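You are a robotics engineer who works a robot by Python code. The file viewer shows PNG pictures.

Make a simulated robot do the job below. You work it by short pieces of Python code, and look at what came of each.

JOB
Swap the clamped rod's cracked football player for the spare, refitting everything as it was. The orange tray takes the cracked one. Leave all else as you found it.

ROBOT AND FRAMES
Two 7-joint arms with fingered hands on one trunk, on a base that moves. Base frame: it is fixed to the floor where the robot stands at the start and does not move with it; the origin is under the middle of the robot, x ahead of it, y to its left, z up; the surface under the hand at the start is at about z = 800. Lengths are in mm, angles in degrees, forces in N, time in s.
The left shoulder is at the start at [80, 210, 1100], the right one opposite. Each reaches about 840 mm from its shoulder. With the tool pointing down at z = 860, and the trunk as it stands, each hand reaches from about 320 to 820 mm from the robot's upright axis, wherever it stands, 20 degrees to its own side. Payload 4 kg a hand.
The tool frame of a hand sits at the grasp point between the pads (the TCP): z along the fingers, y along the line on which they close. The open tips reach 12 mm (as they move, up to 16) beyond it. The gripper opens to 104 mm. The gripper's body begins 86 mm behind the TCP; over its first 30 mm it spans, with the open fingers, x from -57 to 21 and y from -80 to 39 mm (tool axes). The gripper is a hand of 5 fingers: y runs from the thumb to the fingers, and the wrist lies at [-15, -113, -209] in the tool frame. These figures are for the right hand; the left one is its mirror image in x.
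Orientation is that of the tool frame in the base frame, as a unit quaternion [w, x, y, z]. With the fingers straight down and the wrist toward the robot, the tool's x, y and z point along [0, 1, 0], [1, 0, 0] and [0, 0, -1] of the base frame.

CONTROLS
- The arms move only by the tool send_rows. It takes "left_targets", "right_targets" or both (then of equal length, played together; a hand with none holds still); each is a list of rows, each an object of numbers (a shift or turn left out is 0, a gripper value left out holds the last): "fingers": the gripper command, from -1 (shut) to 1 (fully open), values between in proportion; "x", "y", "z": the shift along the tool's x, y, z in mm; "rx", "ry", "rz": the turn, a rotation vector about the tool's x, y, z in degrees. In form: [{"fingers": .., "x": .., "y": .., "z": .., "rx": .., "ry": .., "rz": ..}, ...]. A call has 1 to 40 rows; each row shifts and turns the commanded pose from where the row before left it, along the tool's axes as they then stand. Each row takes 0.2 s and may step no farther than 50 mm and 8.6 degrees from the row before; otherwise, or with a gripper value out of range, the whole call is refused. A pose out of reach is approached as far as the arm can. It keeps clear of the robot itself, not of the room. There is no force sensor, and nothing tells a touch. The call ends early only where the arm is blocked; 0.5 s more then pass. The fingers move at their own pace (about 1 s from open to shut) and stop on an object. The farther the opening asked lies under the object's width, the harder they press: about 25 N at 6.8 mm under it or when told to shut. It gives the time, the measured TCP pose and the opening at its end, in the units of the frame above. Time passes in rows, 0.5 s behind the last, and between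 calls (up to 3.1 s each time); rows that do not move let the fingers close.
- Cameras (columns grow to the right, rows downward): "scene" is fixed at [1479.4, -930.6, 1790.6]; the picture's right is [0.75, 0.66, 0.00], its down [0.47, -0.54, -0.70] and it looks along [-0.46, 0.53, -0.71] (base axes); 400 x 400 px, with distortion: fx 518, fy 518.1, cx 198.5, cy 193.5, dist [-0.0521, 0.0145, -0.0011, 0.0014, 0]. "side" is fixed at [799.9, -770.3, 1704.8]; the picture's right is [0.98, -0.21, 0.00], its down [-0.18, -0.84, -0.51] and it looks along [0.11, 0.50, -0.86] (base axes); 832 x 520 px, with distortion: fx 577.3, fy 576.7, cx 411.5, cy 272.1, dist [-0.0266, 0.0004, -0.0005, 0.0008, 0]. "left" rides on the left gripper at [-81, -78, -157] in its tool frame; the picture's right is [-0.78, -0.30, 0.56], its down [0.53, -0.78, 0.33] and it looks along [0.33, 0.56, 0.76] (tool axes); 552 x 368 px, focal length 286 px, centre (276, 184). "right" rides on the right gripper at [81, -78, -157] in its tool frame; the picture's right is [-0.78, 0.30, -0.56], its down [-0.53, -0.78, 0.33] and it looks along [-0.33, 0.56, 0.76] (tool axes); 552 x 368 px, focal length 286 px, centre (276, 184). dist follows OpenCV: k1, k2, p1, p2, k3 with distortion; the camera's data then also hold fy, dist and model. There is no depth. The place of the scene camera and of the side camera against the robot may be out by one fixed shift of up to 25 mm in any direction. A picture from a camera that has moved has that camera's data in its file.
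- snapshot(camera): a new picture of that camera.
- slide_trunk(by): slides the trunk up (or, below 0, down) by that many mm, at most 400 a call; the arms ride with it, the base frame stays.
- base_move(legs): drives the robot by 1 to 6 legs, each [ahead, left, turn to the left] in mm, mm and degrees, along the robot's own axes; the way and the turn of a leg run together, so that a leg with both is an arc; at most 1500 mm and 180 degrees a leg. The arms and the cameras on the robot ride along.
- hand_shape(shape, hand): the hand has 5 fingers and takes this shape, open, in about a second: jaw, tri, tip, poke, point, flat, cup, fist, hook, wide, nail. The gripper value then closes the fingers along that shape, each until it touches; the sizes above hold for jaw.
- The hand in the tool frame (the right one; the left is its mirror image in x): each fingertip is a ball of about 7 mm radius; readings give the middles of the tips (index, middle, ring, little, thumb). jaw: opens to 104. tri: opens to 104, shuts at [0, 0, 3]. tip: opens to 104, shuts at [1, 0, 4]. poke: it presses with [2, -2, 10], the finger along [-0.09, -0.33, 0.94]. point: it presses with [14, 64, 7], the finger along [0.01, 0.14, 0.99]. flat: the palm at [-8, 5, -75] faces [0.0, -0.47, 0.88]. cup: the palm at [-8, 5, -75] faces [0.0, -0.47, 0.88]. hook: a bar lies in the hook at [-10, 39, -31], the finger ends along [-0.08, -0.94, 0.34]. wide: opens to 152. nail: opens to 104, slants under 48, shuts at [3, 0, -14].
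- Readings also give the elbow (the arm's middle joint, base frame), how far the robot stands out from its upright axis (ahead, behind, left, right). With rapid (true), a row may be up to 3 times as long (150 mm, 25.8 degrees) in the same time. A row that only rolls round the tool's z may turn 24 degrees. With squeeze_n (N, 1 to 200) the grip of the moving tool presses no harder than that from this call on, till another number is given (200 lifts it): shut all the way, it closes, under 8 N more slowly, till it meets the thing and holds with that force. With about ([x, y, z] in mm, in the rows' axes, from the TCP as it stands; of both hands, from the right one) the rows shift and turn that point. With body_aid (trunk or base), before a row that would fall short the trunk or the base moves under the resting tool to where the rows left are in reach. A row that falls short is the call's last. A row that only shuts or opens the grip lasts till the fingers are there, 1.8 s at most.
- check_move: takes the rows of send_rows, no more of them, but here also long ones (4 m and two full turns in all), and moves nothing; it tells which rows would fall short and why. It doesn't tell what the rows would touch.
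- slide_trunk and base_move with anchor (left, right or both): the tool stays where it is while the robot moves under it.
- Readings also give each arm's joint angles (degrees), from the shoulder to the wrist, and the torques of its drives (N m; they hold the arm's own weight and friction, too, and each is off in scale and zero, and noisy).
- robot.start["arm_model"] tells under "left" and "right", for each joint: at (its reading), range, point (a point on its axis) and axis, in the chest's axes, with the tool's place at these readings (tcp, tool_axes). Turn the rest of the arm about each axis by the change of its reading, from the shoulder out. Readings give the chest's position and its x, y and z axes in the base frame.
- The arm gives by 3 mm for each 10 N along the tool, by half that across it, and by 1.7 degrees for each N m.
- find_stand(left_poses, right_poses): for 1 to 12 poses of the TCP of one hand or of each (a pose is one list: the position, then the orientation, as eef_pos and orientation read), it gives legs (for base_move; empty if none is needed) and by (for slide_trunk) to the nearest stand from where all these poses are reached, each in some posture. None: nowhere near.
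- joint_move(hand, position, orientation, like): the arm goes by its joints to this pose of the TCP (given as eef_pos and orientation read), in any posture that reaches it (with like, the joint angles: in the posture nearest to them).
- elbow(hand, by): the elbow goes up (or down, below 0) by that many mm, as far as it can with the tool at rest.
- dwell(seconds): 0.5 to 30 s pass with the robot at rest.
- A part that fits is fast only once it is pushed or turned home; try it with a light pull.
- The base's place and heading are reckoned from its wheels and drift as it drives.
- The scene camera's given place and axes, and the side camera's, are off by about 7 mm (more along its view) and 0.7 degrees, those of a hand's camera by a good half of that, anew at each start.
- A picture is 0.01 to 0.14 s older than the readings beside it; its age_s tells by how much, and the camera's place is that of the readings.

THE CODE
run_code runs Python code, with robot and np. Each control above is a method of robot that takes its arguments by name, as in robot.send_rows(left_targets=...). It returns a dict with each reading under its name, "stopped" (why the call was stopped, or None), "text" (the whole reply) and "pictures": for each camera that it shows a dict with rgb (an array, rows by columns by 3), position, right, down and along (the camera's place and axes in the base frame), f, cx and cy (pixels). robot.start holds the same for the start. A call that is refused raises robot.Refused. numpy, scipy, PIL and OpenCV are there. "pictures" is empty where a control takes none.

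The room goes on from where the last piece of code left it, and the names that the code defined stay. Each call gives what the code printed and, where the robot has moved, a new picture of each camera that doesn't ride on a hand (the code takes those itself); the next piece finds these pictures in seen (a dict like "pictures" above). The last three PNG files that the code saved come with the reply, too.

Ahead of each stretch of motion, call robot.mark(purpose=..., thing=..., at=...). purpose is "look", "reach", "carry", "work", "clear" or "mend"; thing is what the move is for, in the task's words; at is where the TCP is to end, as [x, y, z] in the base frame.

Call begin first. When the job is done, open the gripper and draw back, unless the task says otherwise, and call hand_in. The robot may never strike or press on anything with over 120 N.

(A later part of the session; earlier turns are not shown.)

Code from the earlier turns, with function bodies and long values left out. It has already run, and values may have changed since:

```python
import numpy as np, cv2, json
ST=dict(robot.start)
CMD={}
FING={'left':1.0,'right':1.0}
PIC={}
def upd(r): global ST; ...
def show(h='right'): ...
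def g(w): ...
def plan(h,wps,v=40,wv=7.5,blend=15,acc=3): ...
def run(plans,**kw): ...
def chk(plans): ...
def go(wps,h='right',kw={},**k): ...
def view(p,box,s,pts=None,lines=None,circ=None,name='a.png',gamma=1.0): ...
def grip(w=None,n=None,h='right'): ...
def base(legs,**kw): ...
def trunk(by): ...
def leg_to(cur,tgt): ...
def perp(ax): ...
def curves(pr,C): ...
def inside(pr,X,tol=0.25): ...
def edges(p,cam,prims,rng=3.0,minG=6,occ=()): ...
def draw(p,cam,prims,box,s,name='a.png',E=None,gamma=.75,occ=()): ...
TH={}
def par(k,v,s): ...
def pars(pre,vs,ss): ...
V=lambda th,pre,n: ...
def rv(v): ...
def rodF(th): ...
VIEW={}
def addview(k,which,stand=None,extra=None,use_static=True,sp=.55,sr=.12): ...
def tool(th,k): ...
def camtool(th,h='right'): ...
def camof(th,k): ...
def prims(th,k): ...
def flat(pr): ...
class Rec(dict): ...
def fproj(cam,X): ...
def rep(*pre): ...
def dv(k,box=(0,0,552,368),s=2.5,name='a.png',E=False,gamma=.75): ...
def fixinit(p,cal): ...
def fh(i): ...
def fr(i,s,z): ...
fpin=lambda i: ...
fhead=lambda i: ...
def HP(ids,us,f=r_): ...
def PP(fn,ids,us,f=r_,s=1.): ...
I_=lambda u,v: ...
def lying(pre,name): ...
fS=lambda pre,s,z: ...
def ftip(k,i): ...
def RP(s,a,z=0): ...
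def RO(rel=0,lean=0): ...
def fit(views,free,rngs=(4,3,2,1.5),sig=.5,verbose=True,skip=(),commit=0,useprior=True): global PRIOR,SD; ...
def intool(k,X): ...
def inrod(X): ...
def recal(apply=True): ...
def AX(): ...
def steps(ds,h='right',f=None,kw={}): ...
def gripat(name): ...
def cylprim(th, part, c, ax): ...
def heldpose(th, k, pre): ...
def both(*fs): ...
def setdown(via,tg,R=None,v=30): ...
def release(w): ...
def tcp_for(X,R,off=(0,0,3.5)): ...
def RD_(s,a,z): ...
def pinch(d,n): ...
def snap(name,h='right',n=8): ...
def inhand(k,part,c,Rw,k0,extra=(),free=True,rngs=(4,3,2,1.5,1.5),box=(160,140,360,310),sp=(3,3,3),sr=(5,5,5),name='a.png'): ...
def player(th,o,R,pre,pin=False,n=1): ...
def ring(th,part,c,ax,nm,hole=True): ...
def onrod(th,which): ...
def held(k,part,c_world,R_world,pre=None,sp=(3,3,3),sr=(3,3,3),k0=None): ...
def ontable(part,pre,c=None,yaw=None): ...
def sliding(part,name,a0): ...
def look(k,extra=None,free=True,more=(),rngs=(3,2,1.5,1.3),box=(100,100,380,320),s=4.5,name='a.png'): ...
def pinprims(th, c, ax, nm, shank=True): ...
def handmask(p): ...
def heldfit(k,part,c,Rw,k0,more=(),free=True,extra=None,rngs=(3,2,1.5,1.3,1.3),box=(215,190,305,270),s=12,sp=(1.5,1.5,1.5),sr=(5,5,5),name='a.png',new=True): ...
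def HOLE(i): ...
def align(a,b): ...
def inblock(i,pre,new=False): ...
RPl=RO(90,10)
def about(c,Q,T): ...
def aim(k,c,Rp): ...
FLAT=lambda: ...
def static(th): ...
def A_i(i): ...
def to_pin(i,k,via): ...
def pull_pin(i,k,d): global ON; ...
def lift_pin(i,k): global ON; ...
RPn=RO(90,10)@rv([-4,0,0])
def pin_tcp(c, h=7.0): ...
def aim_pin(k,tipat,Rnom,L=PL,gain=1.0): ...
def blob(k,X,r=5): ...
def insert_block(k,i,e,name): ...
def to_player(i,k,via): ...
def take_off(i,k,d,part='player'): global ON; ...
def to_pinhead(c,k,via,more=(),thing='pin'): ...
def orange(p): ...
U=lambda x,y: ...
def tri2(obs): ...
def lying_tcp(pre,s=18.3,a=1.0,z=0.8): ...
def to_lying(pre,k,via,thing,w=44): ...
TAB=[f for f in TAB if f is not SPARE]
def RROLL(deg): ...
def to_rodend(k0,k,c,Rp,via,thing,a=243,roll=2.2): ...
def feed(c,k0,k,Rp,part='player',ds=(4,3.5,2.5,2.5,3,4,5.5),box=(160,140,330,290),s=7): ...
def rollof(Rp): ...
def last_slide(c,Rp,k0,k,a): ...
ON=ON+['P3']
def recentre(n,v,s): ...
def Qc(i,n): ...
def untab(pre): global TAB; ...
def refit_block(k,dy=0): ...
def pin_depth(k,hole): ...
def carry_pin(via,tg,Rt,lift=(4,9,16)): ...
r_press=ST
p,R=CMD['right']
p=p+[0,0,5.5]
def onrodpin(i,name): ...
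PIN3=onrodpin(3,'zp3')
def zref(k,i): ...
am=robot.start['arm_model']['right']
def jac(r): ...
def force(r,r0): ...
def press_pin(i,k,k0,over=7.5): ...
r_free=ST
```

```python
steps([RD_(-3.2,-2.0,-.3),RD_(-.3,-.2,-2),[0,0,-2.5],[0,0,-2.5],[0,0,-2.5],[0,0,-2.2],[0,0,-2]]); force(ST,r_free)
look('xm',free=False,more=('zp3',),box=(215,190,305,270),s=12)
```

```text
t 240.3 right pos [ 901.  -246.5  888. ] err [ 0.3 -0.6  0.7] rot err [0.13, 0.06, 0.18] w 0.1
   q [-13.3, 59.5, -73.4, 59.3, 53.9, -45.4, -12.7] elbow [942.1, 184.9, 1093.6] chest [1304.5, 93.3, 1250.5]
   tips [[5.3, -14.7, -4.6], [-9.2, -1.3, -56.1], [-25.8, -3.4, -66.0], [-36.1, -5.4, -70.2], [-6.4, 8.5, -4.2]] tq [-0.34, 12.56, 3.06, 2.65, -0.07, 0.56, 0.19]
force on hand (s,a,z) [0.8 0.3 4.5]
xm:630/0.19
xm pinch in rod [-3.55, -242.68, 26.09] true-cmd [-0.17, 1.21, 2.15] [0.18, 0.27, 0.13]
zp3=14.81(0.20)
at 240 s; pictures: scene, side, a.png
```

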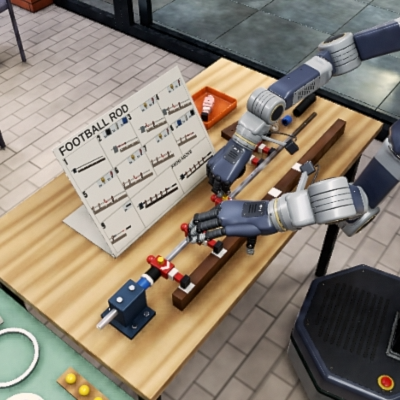

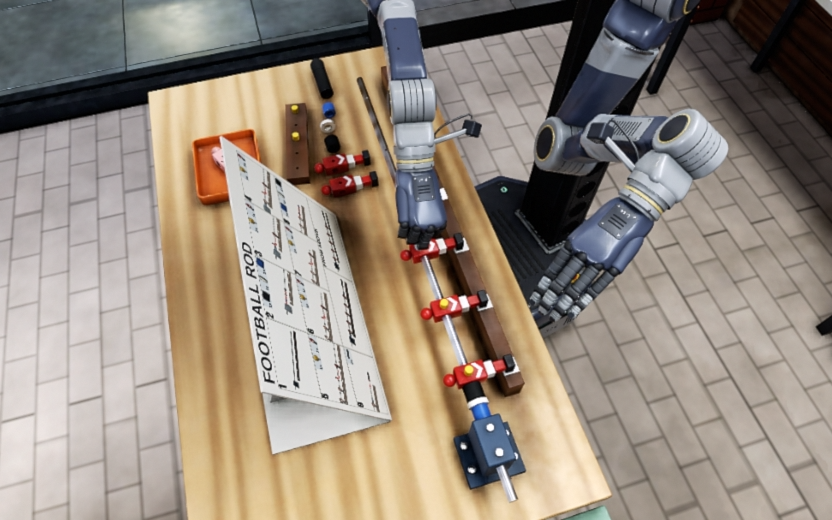

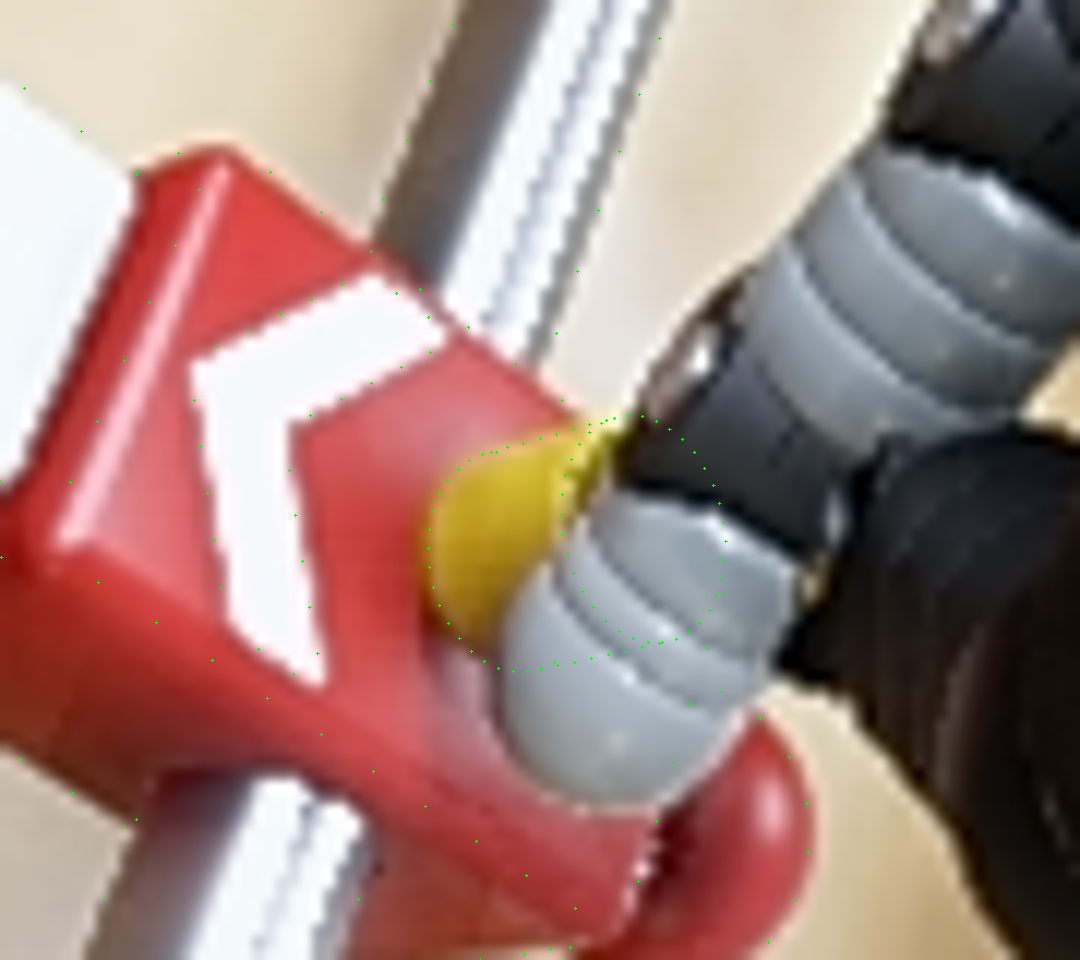

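```python
RPk=RO(90,3)@rv([-14,0,0]); print(rodF(TH)[1].T@RPk@[-.09,-.33,.94])
def poke_tcp(i,z): return RP(0,A_i(i)+TH['ha%d'%i],z)-RPk@[2,-2,10]
p0,R0=CMD['right']; up=poke_tcp(3,27+20)
wps=[(p0+[0,0,14],R0,None),(up,RPk,24)]
r=chk({'right':plan('right',wps+[(poke_tcp(3,12),RPk)],v=14)})
robot.mark(purpose='mend',thing="spare's pin: press it home with one finger",at=poke_tcp(3,25).tolist())
go(wps,v=14)
upd(robot.hand_shape(shape='poke',hand='right')); FING['right']=1.0; show()
look('xn',more=('zp3',),box=(180,150,340,290),s=7); print(inrod(tool(TH,'xn')[0]+tool(TH,'xn')[1]@ST['right_fingertips'][0]))
```

```text
[-0.1  0.1 -1. ]
check: every row is in reach
right fingertips at the last pose, as now bent (base frame): [[905.0, -227.0, 882.0], [894.0, -228.0, 936.0], [879.0, -223.0, 945.0], [867.0, -220.0, 950.0], [895.0, -249.0, 887.0]]
t 241.8 right pos [ 900.9 -243.5  916.5] err [-1.  -1.7 -0.7] rot err [0.01, 0.05, -0.29] w 22.4
   q [-6.7, 55.6, -68.9, 64.4, 63.6, -41.7, -21.4] elbow [944.3, 213.2, 1077.4] chest [1302.7, 92.2, 1249.0]
   tips [[0.4, 18.0, 4.2], [-8.8, -3.2, -47.2], [-25.6, -6.8, -54.8], [-36.4, -8.0, -61.4], [0.1, -20.3, 3.0]] tq [-0.09, 12.87, 4.28, 5.07, 0.22, 1.13, 0.29]
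t 243.4 right pos [ 899.  -244.1  917.4] err [-2.9 -2.3  0.2] rot err [0.01, 0.17, -0.31] w 0.0
   q [-6.7, 55.6, -68.8, 64.4, 63.7, -41.7, -21.5] elbow [944.3, 213.2, 1077.4] chest [1302.7, 92.4, 1249.0]
   tips [[2.0, 3.8, 4.0], [-9.5, -4.2, -40.4], [-24.8, -6.6, -52.1], [-37.6, -9.1, -55.0], [9.8, 0.1, -40.1]] tq [-0.12, 13.28, 4.08, 4.76, 0.18, 1.07, 0.22]
xn:693/0.21
xn pinch in rod [-3.61, -240.09, 54.84] true-cmd [-1.95, 0.36, 0.96] [0.12, 0.15, -0.38]
zp3=14.75(0.14)
[  -1.6 -243.9   55.2]
at 243 s; pictures: scene, side, a.png
```

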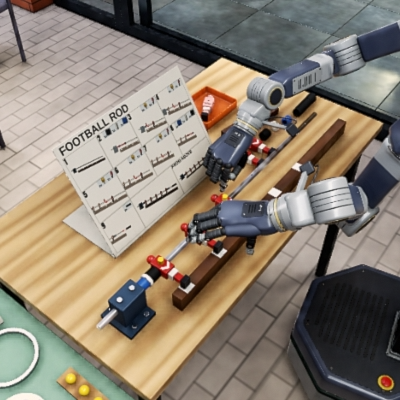

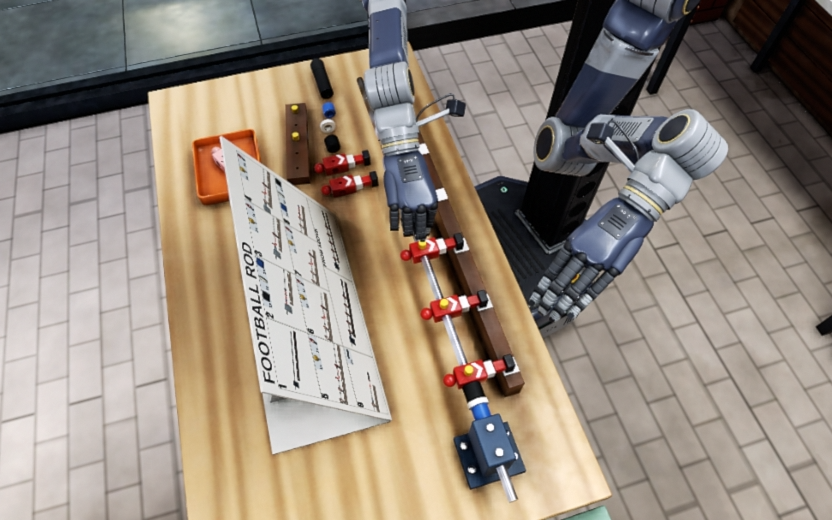

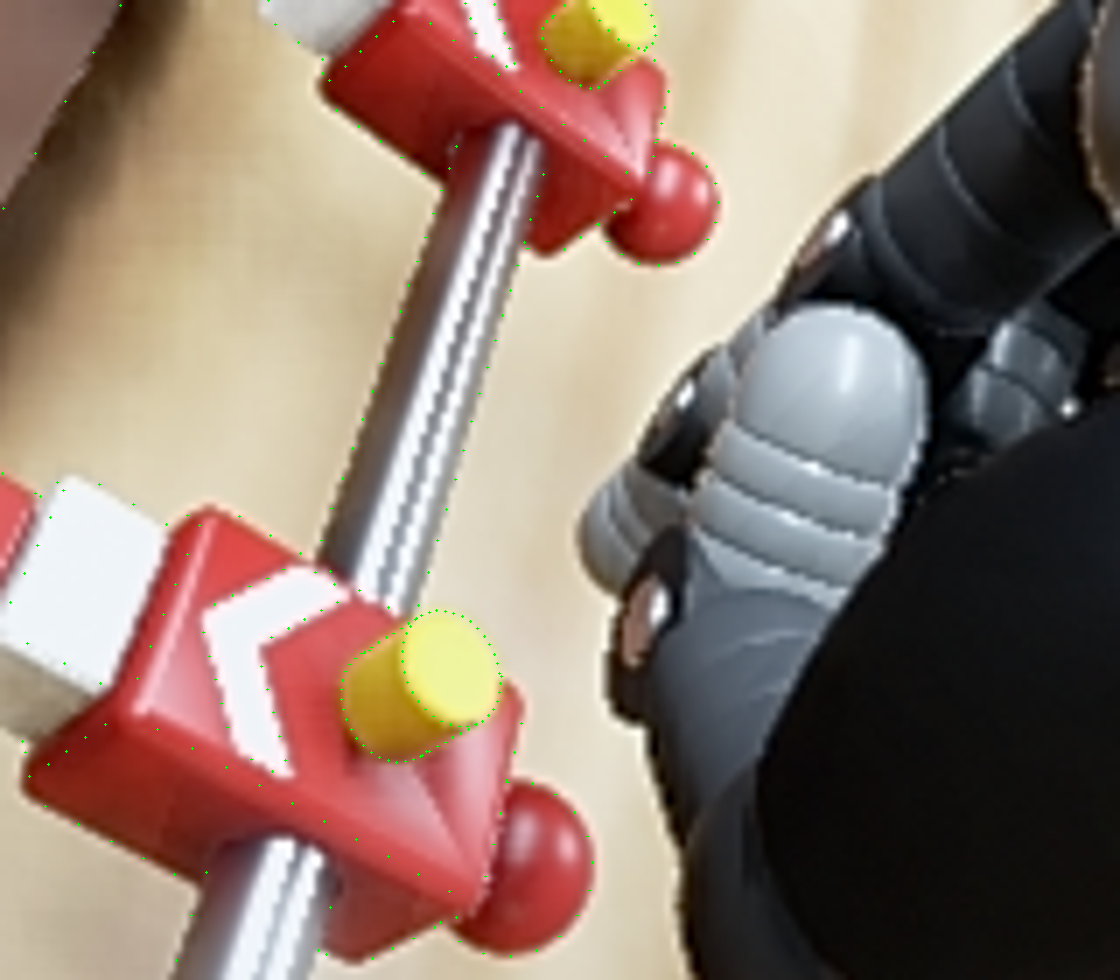

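```python
r_free=ST
steps([RD_(.5,1.5,-4),RD_(.6,1.5,-7),[0,0,-6],[0,0,-4],[0,0,-3],[0,0,-2.5],[0,0,-2.5],[0,0,-2],[0,0,-1.5]]); force(ST,r_free)
look('xo',free=False,more=('zp3',),box=(215,190,305,270),s=12)
```

```text
t 245.7 right pos [ 901.9 -239.9  894.2] err [-1.  -1.1  9.5] rot err [-0.92, 0.14, -0.39] w 0.0
   q [-6.3, 53.4, -70.1, 62.4, 65.2, -37.9, -24.7] elbow [949.8, 218.2, 1063.0] chest [1306.2, 94.1, 1249.5]
   tips [[1.8, -0.6, 3.1], [-9.2, -3.7, -46.8], [-24.7, -7.5, -54.8], [-37.3, -8.9, -62.2], [6.0, -2.7, -40.6]] tq [0.03, 4.78, -1.68, -0.7, -0.65, -1.54, -0.04]
force on hand (s,a,z) [ 0.2  0.8 18.8]
xo:649/0.27
xo pinch in rod [-1.87, -237.22, 32.87] true-cmd [-1.31, 0.28, 11.47] [-0.89, 0.22, -0.44]
zp3=12.41(0.18)
at 246 s; pictures: scene, side, a.png
```

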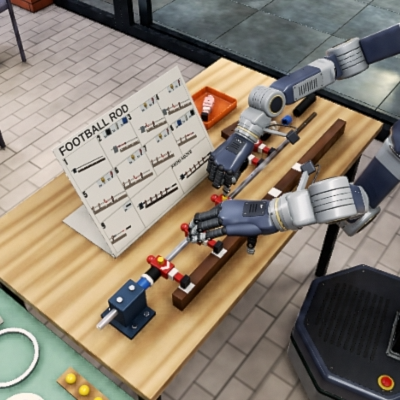

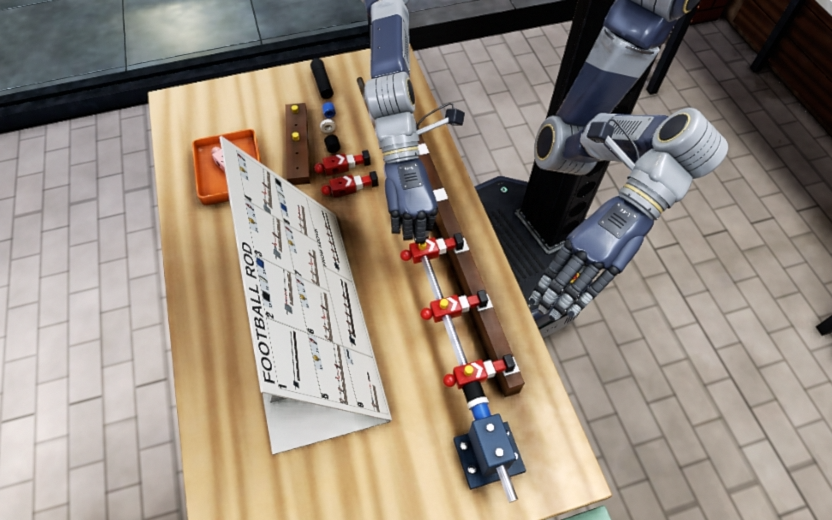

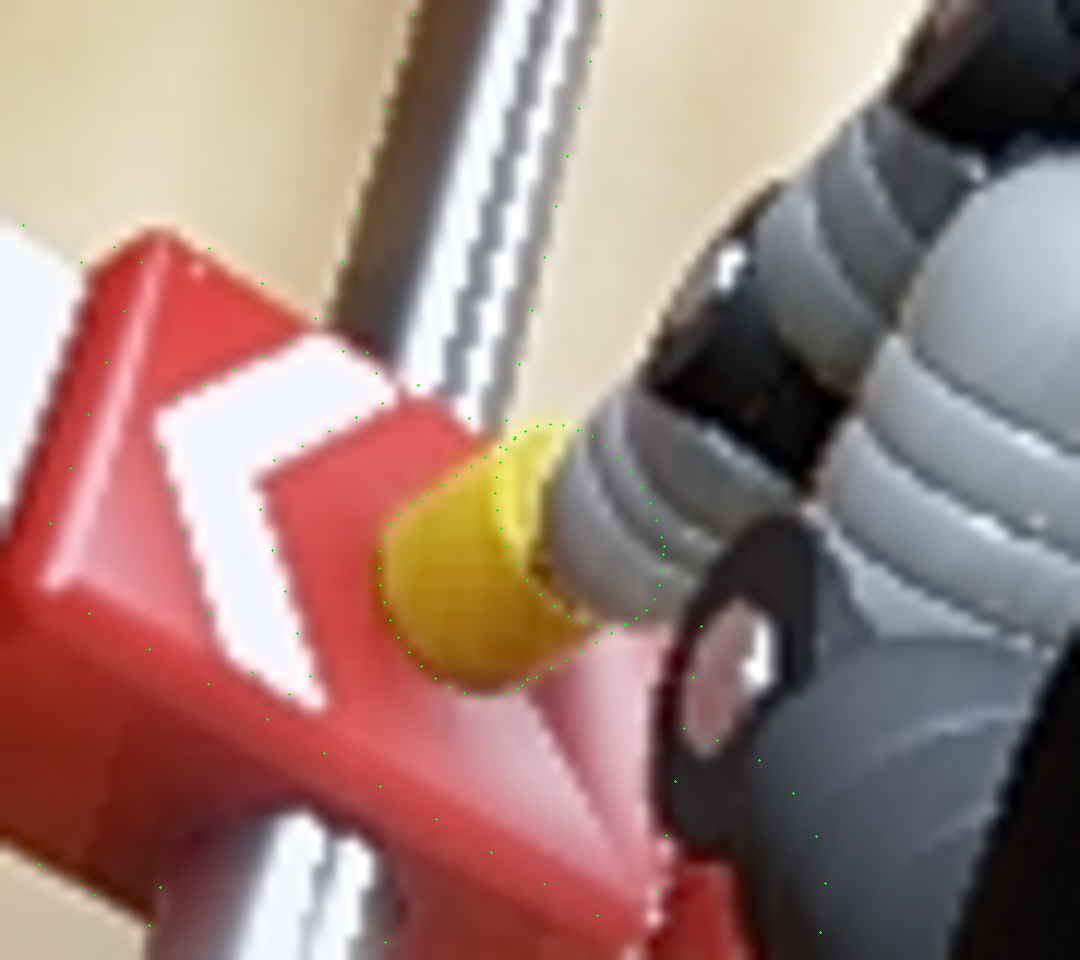

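```python
def pull_setup(i,k):
    c=RP(0,A_i(i)+TH['ha%d'%i],12.8); tg=pin_tcp(c,8.8)+RD_(0,-.8,0)
    p0,R0=CMD['right']
    robot.mark(purpose='work',thing='pin of player %d: try it with a light pull'%i,at=tg.tolist())
    go([(p0+[0,0,16],R0),(tg+[0,0,23],RPn)],v=14)
    upd(robot.hand_shape(shape='tip',hand='right')); FING['right']=1.0
    run({'right':[(tg+[0,0,21],RPn,g(80)),(tg+[0,0,18],RPn,g(58)),(tg+[0,0,14],RPn,g(38)),(tg+[0,0,9],RPn,g(24)),(tg+[0,0,4],RPn,None),(tg+[0,0,1],RPn,None),(tg,RPn,None)]}); show()
    look(k,more=('zp%d'%i,),box=(215,190,305,270),s=12)
pull_setup(3,'xp')
```

```text
t 247.0 right pos [ 901.7 -242.8  907.6] err [-1.8 -0.3 -0.2] rot err [0.1, 0.05, -0.17] w 0.0
   q [-11.9, 60.3, -72.8, 63.0, 52.9, -48.2, -10.4] elbow [937.0, 187.7, 1093.0] chest [1303.8, 92.5, 1248.9]
   tips [[3.1, -0.4, 2.8], [-9.2, -3.7, -46.8], [-24.7, -7.5, -54.8], [-37.3, -8.9, -62.2], [6.0, -2.7, -40.6]] tq [-0.11, 14.01, 4.12, 4.27, -0.13, 0.86, 0.25]
t 249.9 right pos [ 902.6 -243.6  883.9] err [-0.9 -1.1 -0.9] rot err [-0.01, 0.05, -0.16] w 34.2
   q [-12.5, 58.8, -74.3, 60.3, 53.1, -44.6, -11.4] elbow [944.1, 189.5, 1089.7] chest [1304.0, 92.4, 1251.8]
   tips [[0.2, 19.5, 4.9], [-9.2, -3.7, -46.8], [-24.7, -7.5, -54.8], [-37.1, -8.2, -62.3], [-0.3, -32.7, 2.7]] tq [-0.2, 13.6, 4.19, 4.01, -0.08, 0.87, 0.31]
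xp:671/0.22
xp pinch in rod [-1.47, -240.33, 21.64] true-cmd [-1.03, 0.28, 0.18] [-0.16, 0.03, -0.24]
zp3=12.47(0.12)
at 250 s; pictures: scene, side, a.png
```

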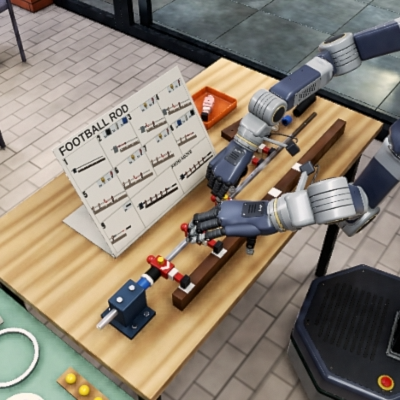

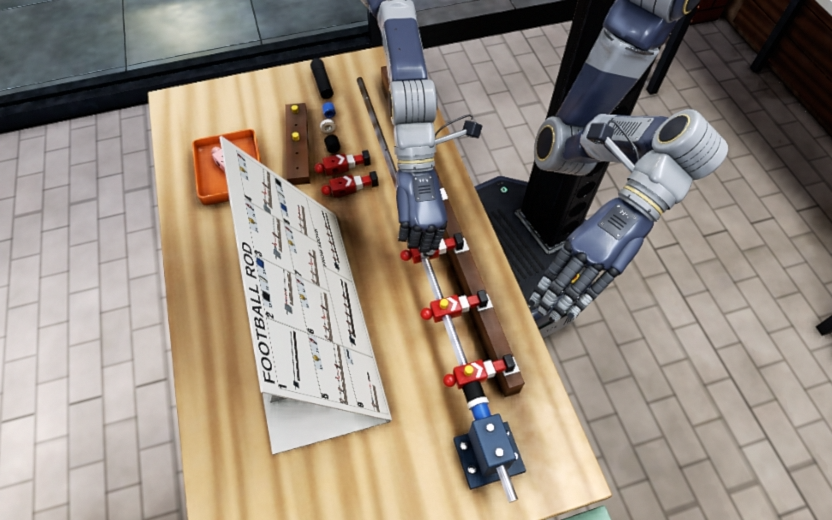

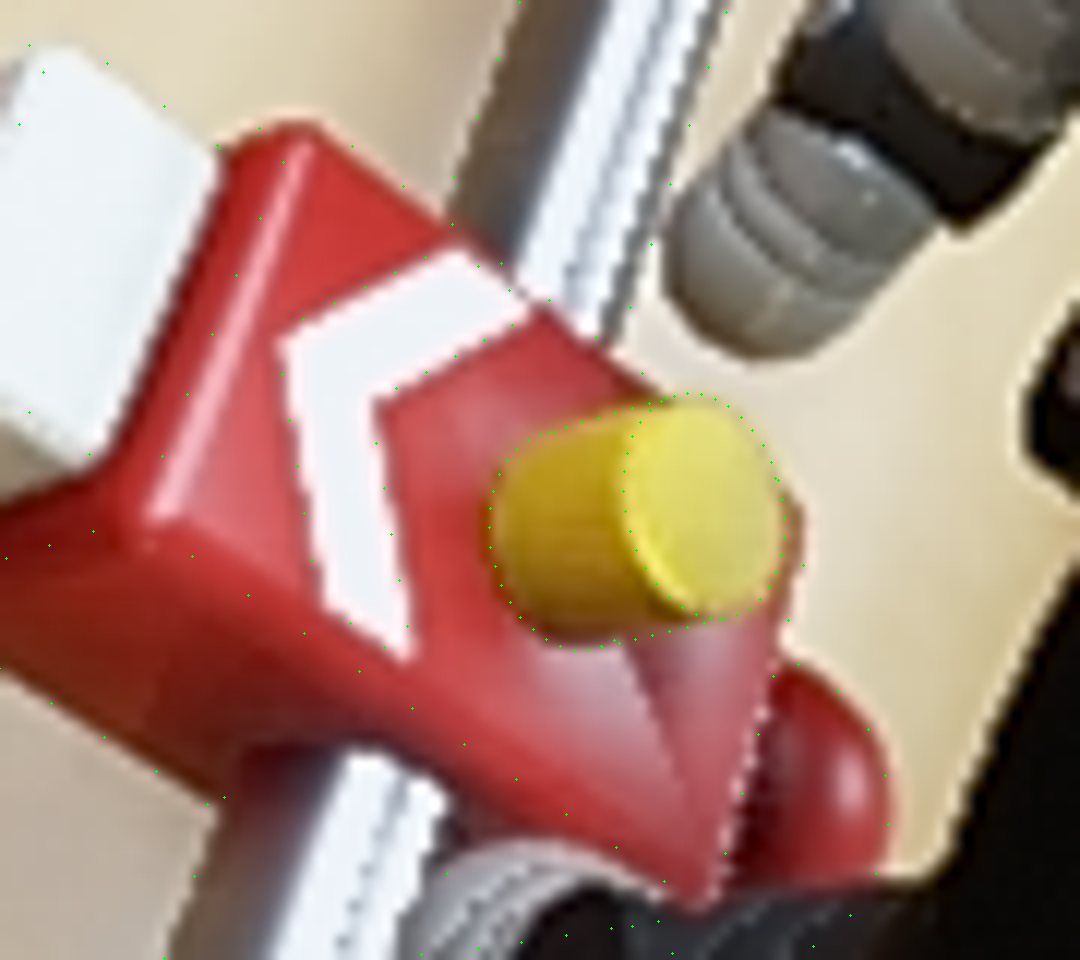

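```python
print(PIC['xp']['tips']); r=robot.snapshot(camera='right'); print(r['text'][:1500])
view(PIC['xp'],(0,0,552,368),2.4,name='a.png',gamma=.6)
view(PIC['xk'],(0,0,552,368),2.4,name='b.png',gamma=.6)
```

```text
[[  0.2  19.5   4.9]
 [ -9.2  -3.7 -46.8]
 [-24.7  -7.5 -54.8]
 [-37.1  -8.2 -62.3]
 [ -0.3 -32.7   2.7]]
taken
at 250 s; pictures: a.png, b.png
```

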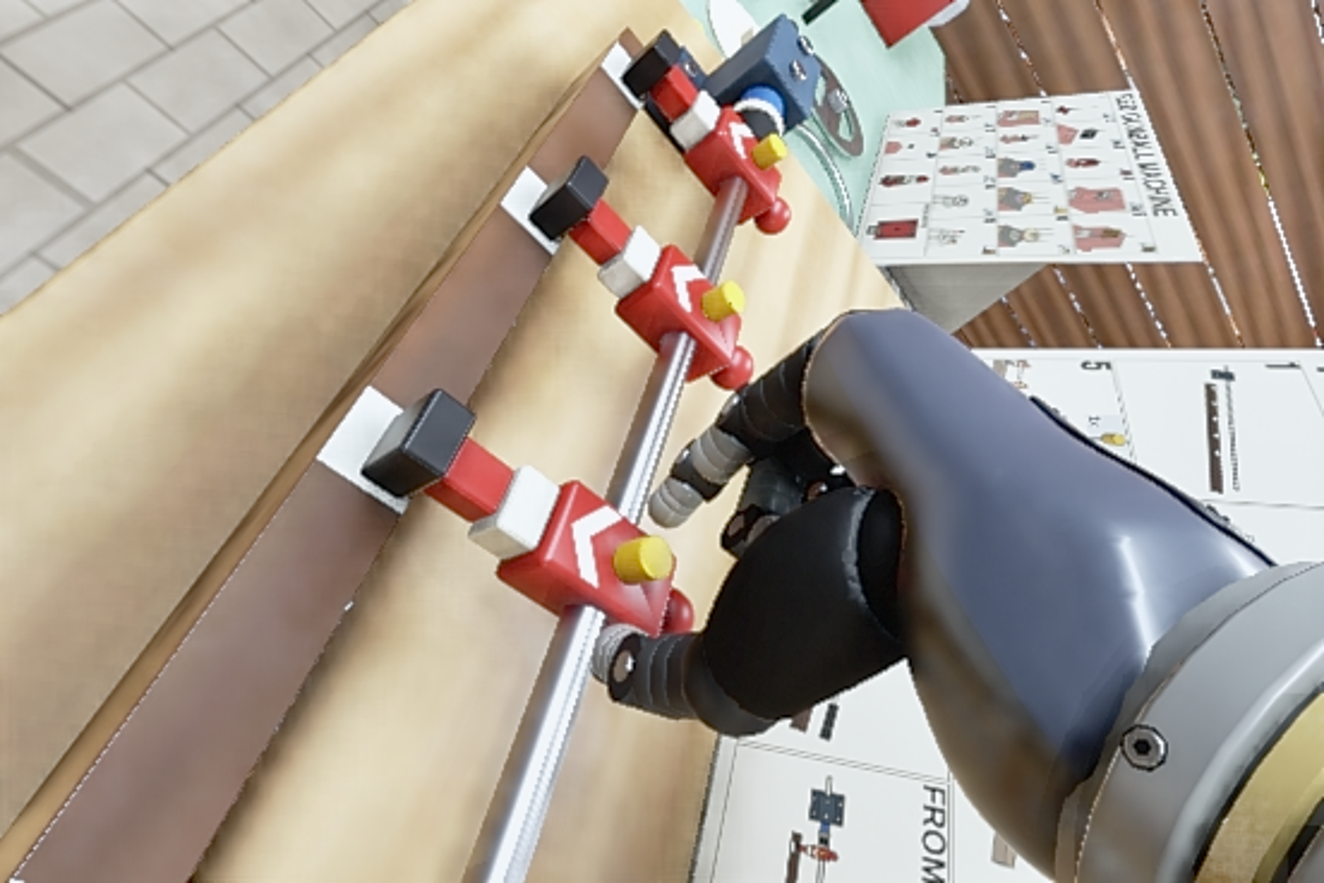

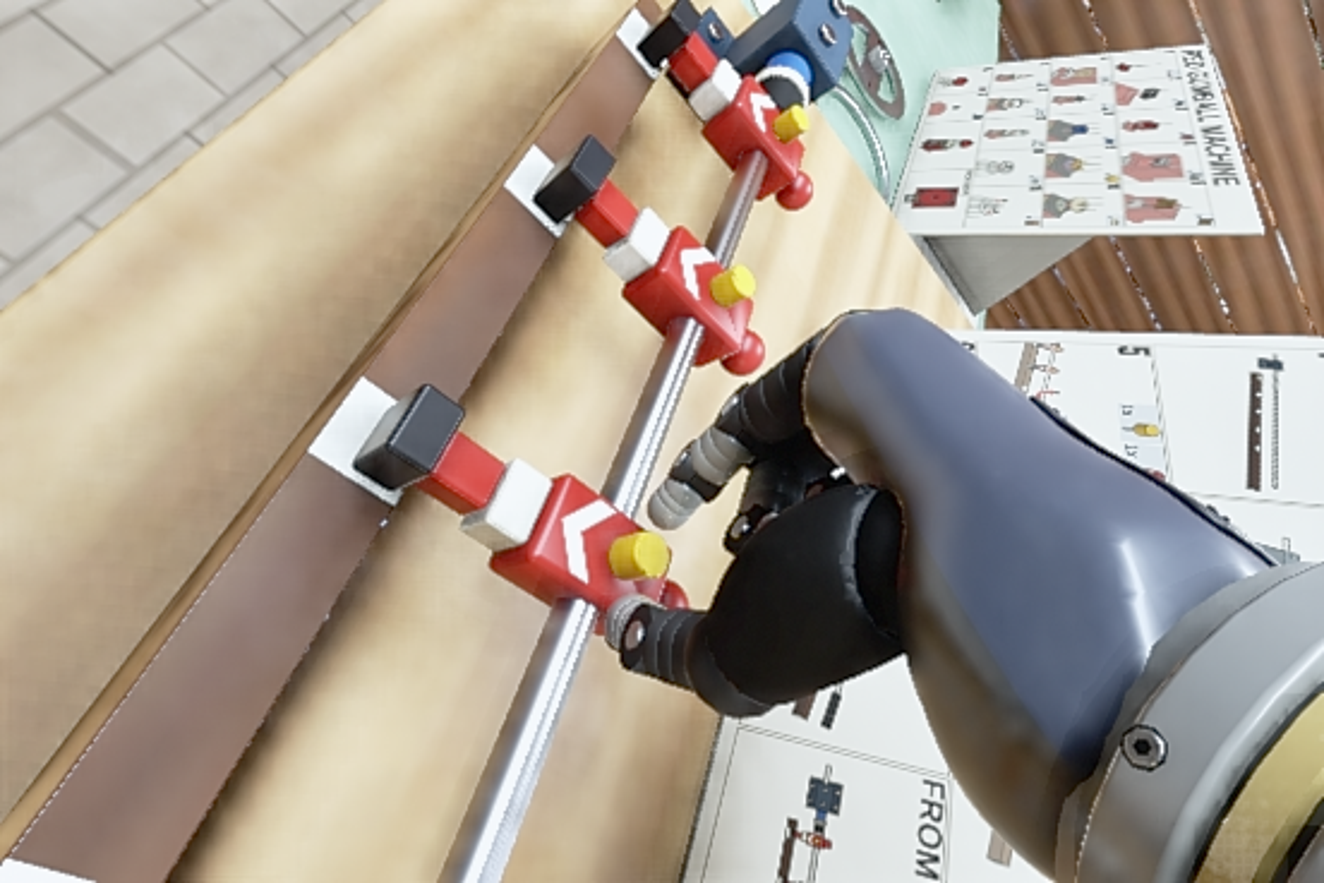

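```python
r_free=ST
grip(None,3)
look('xq',free=False,more=('zp3',),box=(215,190,305,270),s=12)
```

```text
t 252.0 right pos [ 902.7 -243.2  884. ] err [-0.8 -0.7 -0.8] rot err [-0.01, 0.05, -0.16] w 15.3
   q [-12.5, 58.8, -74.3, 60.3, 53.1, -44.7, -11.3] elbow [944.1, 189.5, 1089.7] chest [1304.1, 92.8, 1251.8]
   tips [[0.8, 12.0, 2.8], [-8.1, -3.3, -52.7], [-25.7, -6.2, -59.4], [-35.5, -6.6, -65.8], [0.0, -14.3, 3.6]] tq [-0.31, 14.0, 4.19, 4.19, -0.03, 1.2, 0.27]
xq:624/0.19
xq pinch in rod [-1.42, -239.97, 21.81] true-cmd [-0.98, 0.64, 0.36] [-0.12, 0.07, -0.26]
zp3=12.25(0.15)
at 252 s; pictures: scene, side, a.png
```

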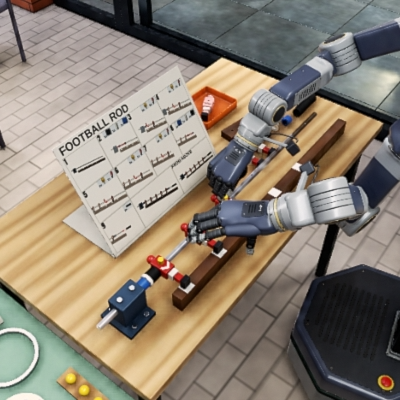

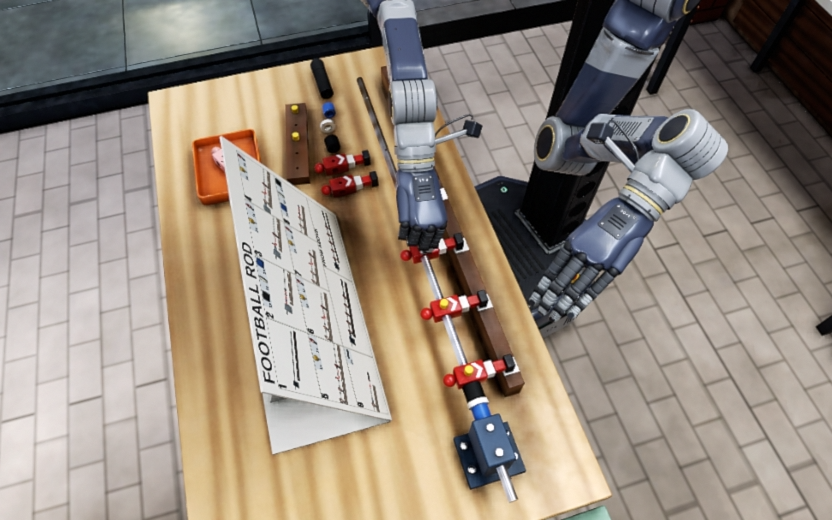

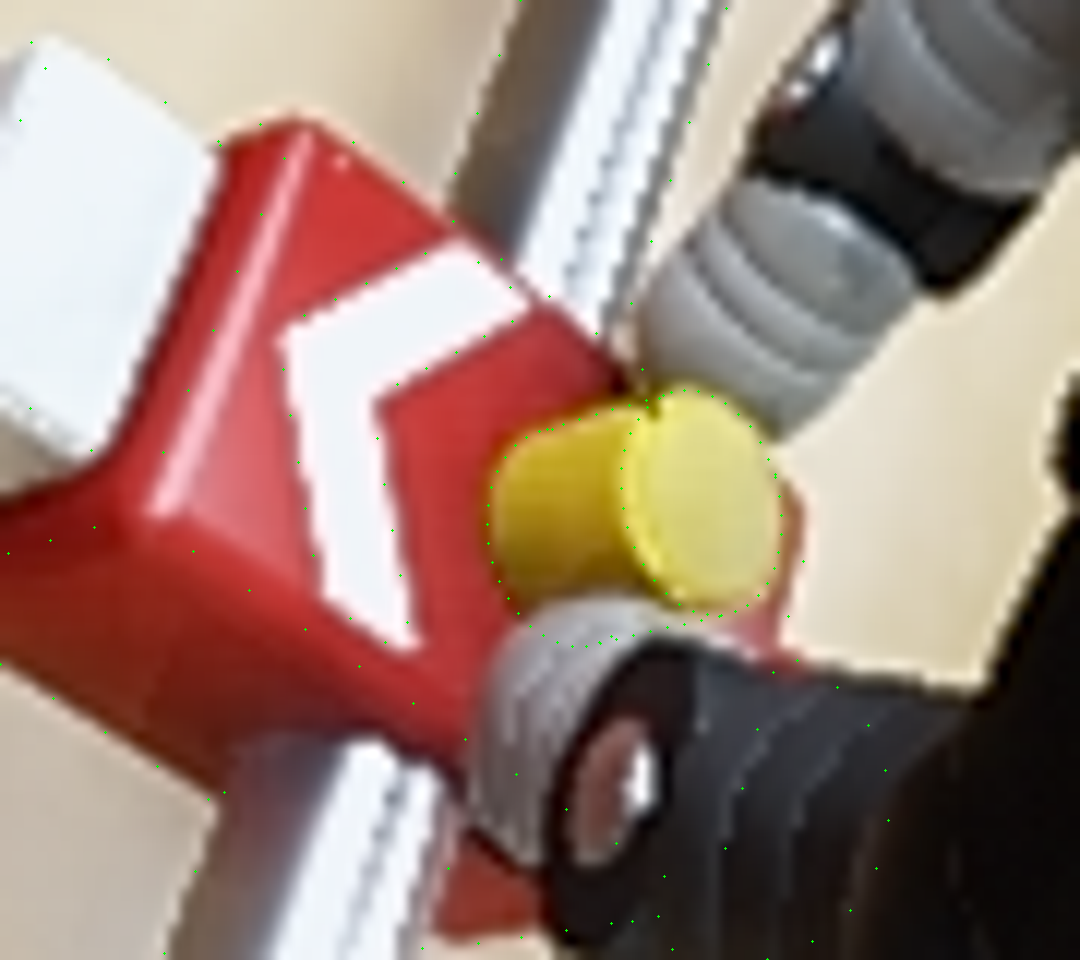

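```python
steps([[0,0,1.2],[0,0,1.4],[0,0,1.4]]); force(ST,r_free)
look('xr',free=False,more=('zp3',),box=(215,190,305,270),s=12)
```

```text
t 252.9 right pos [ 902.  -242.2  887.2] err [-1.5  0.3 -1.6] rot err [-0.13, 0.04, -0.15] w 14.5
   q [-12.3, 59.1, -74.2, 60.8, 53.1, -45.2, -11.2] elbow [940.8, 188.3, 1090.3] chest [1304.0, 92.5, 1251.8]
   tips [[0.8, 12.0, 2.8], [-8.1, -3.3, -52.7], [-25.7, -6.2, -59.4], [-35.5, -6.6, -65.8], [-0.3, -13.4, 2.4]] tq [-0.15, 14.85, 4.89, 4.74, 0.06, 1.16, 0.21]
force on hand (s,a,z) [-0.4 -0.6 -3. ]
xr:626/0.20
xr pinch in rod [-1.58, -239.81, 25.36] true-cmd [-1.15, 0.8, -0.09] [-0.14, 0.05, -0.24]
zp3=12.14(0.16)
at 253 s; pictures: scene, side, a.png
```

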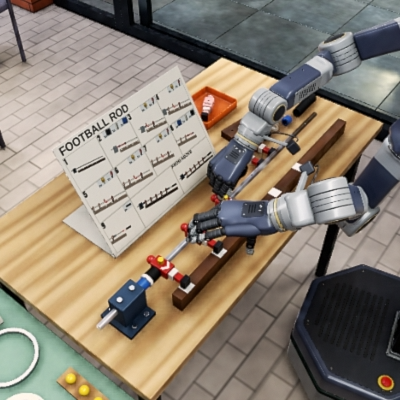

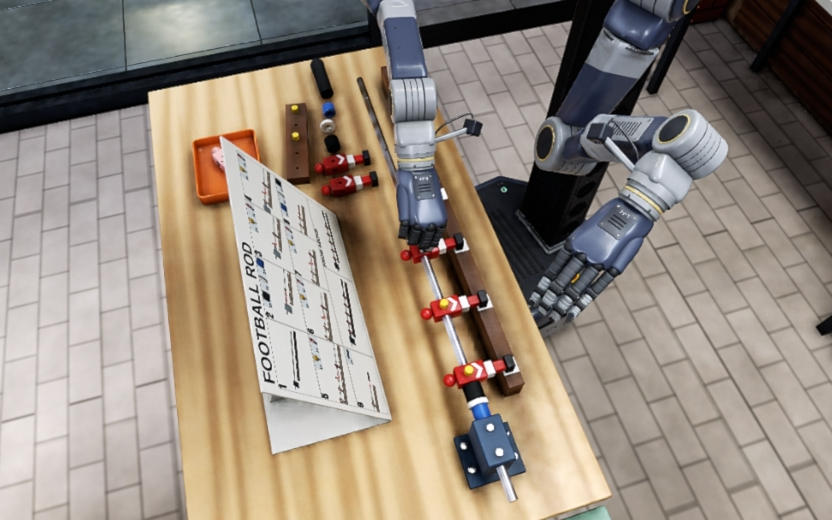

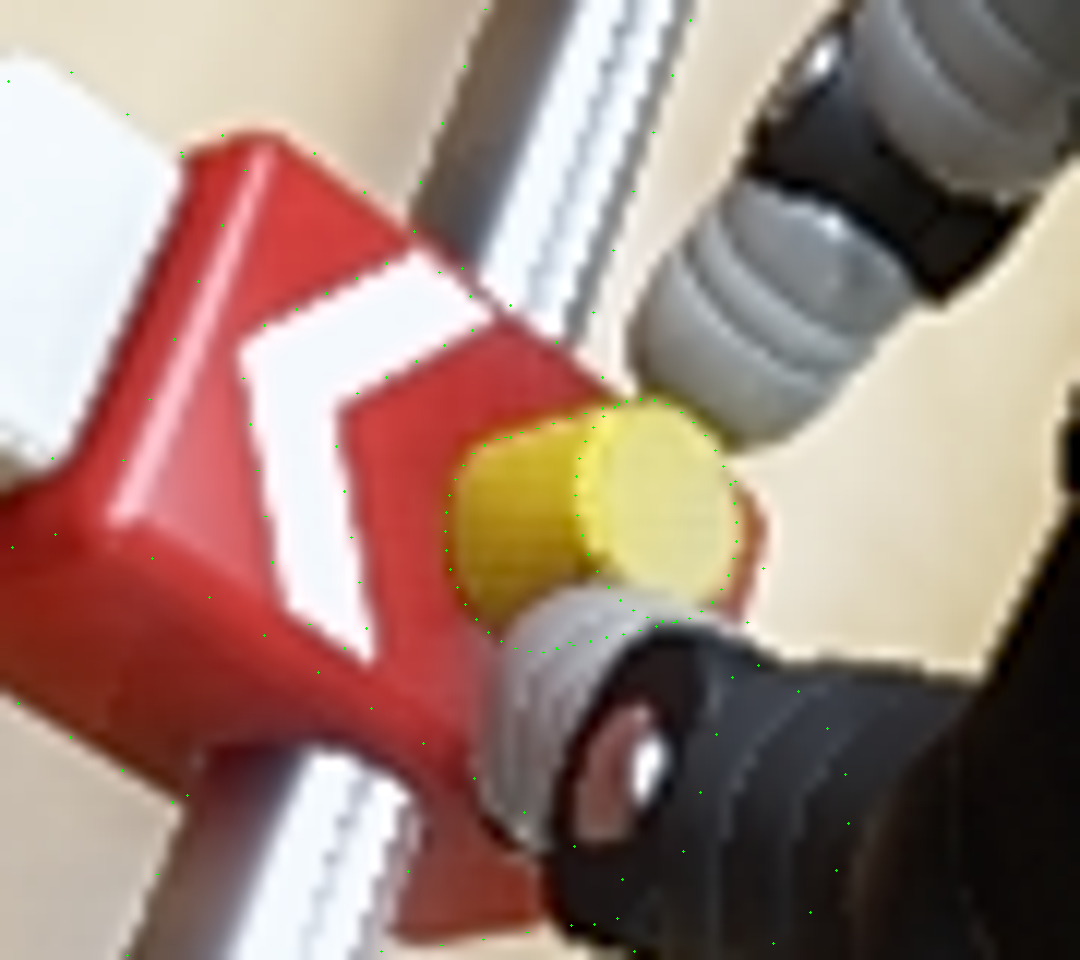

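```python
TAB=[f for f in TAB if f is not PIN3]; ON=ON+['pin3']
robot.mark(purpose='clear',thing="spare's pin",at=(CMD['right'][0]+[0,0,30]).tolist())
p0,R0=CMD['right']
run({'right':[(p0,R0,g(20))]},squeeze_n=15)
d=to_lying('S4','y',[(p0+[0,0,16],R0,30),(p0+[-8,40,34],RPl,40),(np.array([850,-70,912.]),RPl,44)],'player 4',w=40); print(d)
```

```text
t 256.9 right pos [814.8 -24.1 837.7] err [-0.6  0.7 -1.5] rot err [-0.11, 0.21, -0.26] w 40.0
   q [29.2, 49.0, -83.8, 78.0, 62.3, -50.4, -39.0] elbow [966.9, 358.6, 1051.8] chest [1303.2, 93.3, 1249.9]
   tips [[0.7, 27.0, 4.2], [-9.4, -4.5, -46.5], [-24.9, -6.9, -56.2], [-35.8, -8.1, -61.3], [-0.3, -29.7, 3.5]] tq [-0.09, 10.18, 4.22, 5.06, 0.2, 0.77, 0.29]
ya:537/0.22
ya pinch in rod [-83.31, -19.17, -24.55] true-cmd [-1.0, 1.02, -0.45] [-0.21, 0.28, -0.27]
S40=796.61(0.08) S41=-25.74(0.10) S42=1.64(0.14)
[  1.1  -0.9 -21.5]
t 258.1 right pos [814.4 -27.3 817. ] err [-2.1 -1.6 -0.7] rot err [-0.11, 0.21, -0.25] w 40.0
   q [28.3, 47.1, -84.2, 75.0, 62.0, -47.9, -41.1] elbow [976.1, 353.9, 1043.9] chest [1303.2, 93.3, 1249.9]
   tips [[0.7, 27.0, 4.2], [-9.4, -4.5, -46.5], [-24.9, -6.9, -56.2], [-35.8, -8.1, -61.3], [-0.3, -29.7, 3.5]] tq [-0.54, 9.77, 3.89, 4.53, 0.19, 0.86, 0.22]
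yb:438/0.26
yb pinch in rod [-82.65, -21.67, -45.65] true-cmd [-1.46, -0.52, -0.01] [-0.28, 0.25, -0.24]
S40=796.50(0.08) S41=-25.73(0.11) S42=1.56(0.15)
[ 0.3  1.5 -0.4]
at 258 s; pictures: scene, side, b.png, a.png
```

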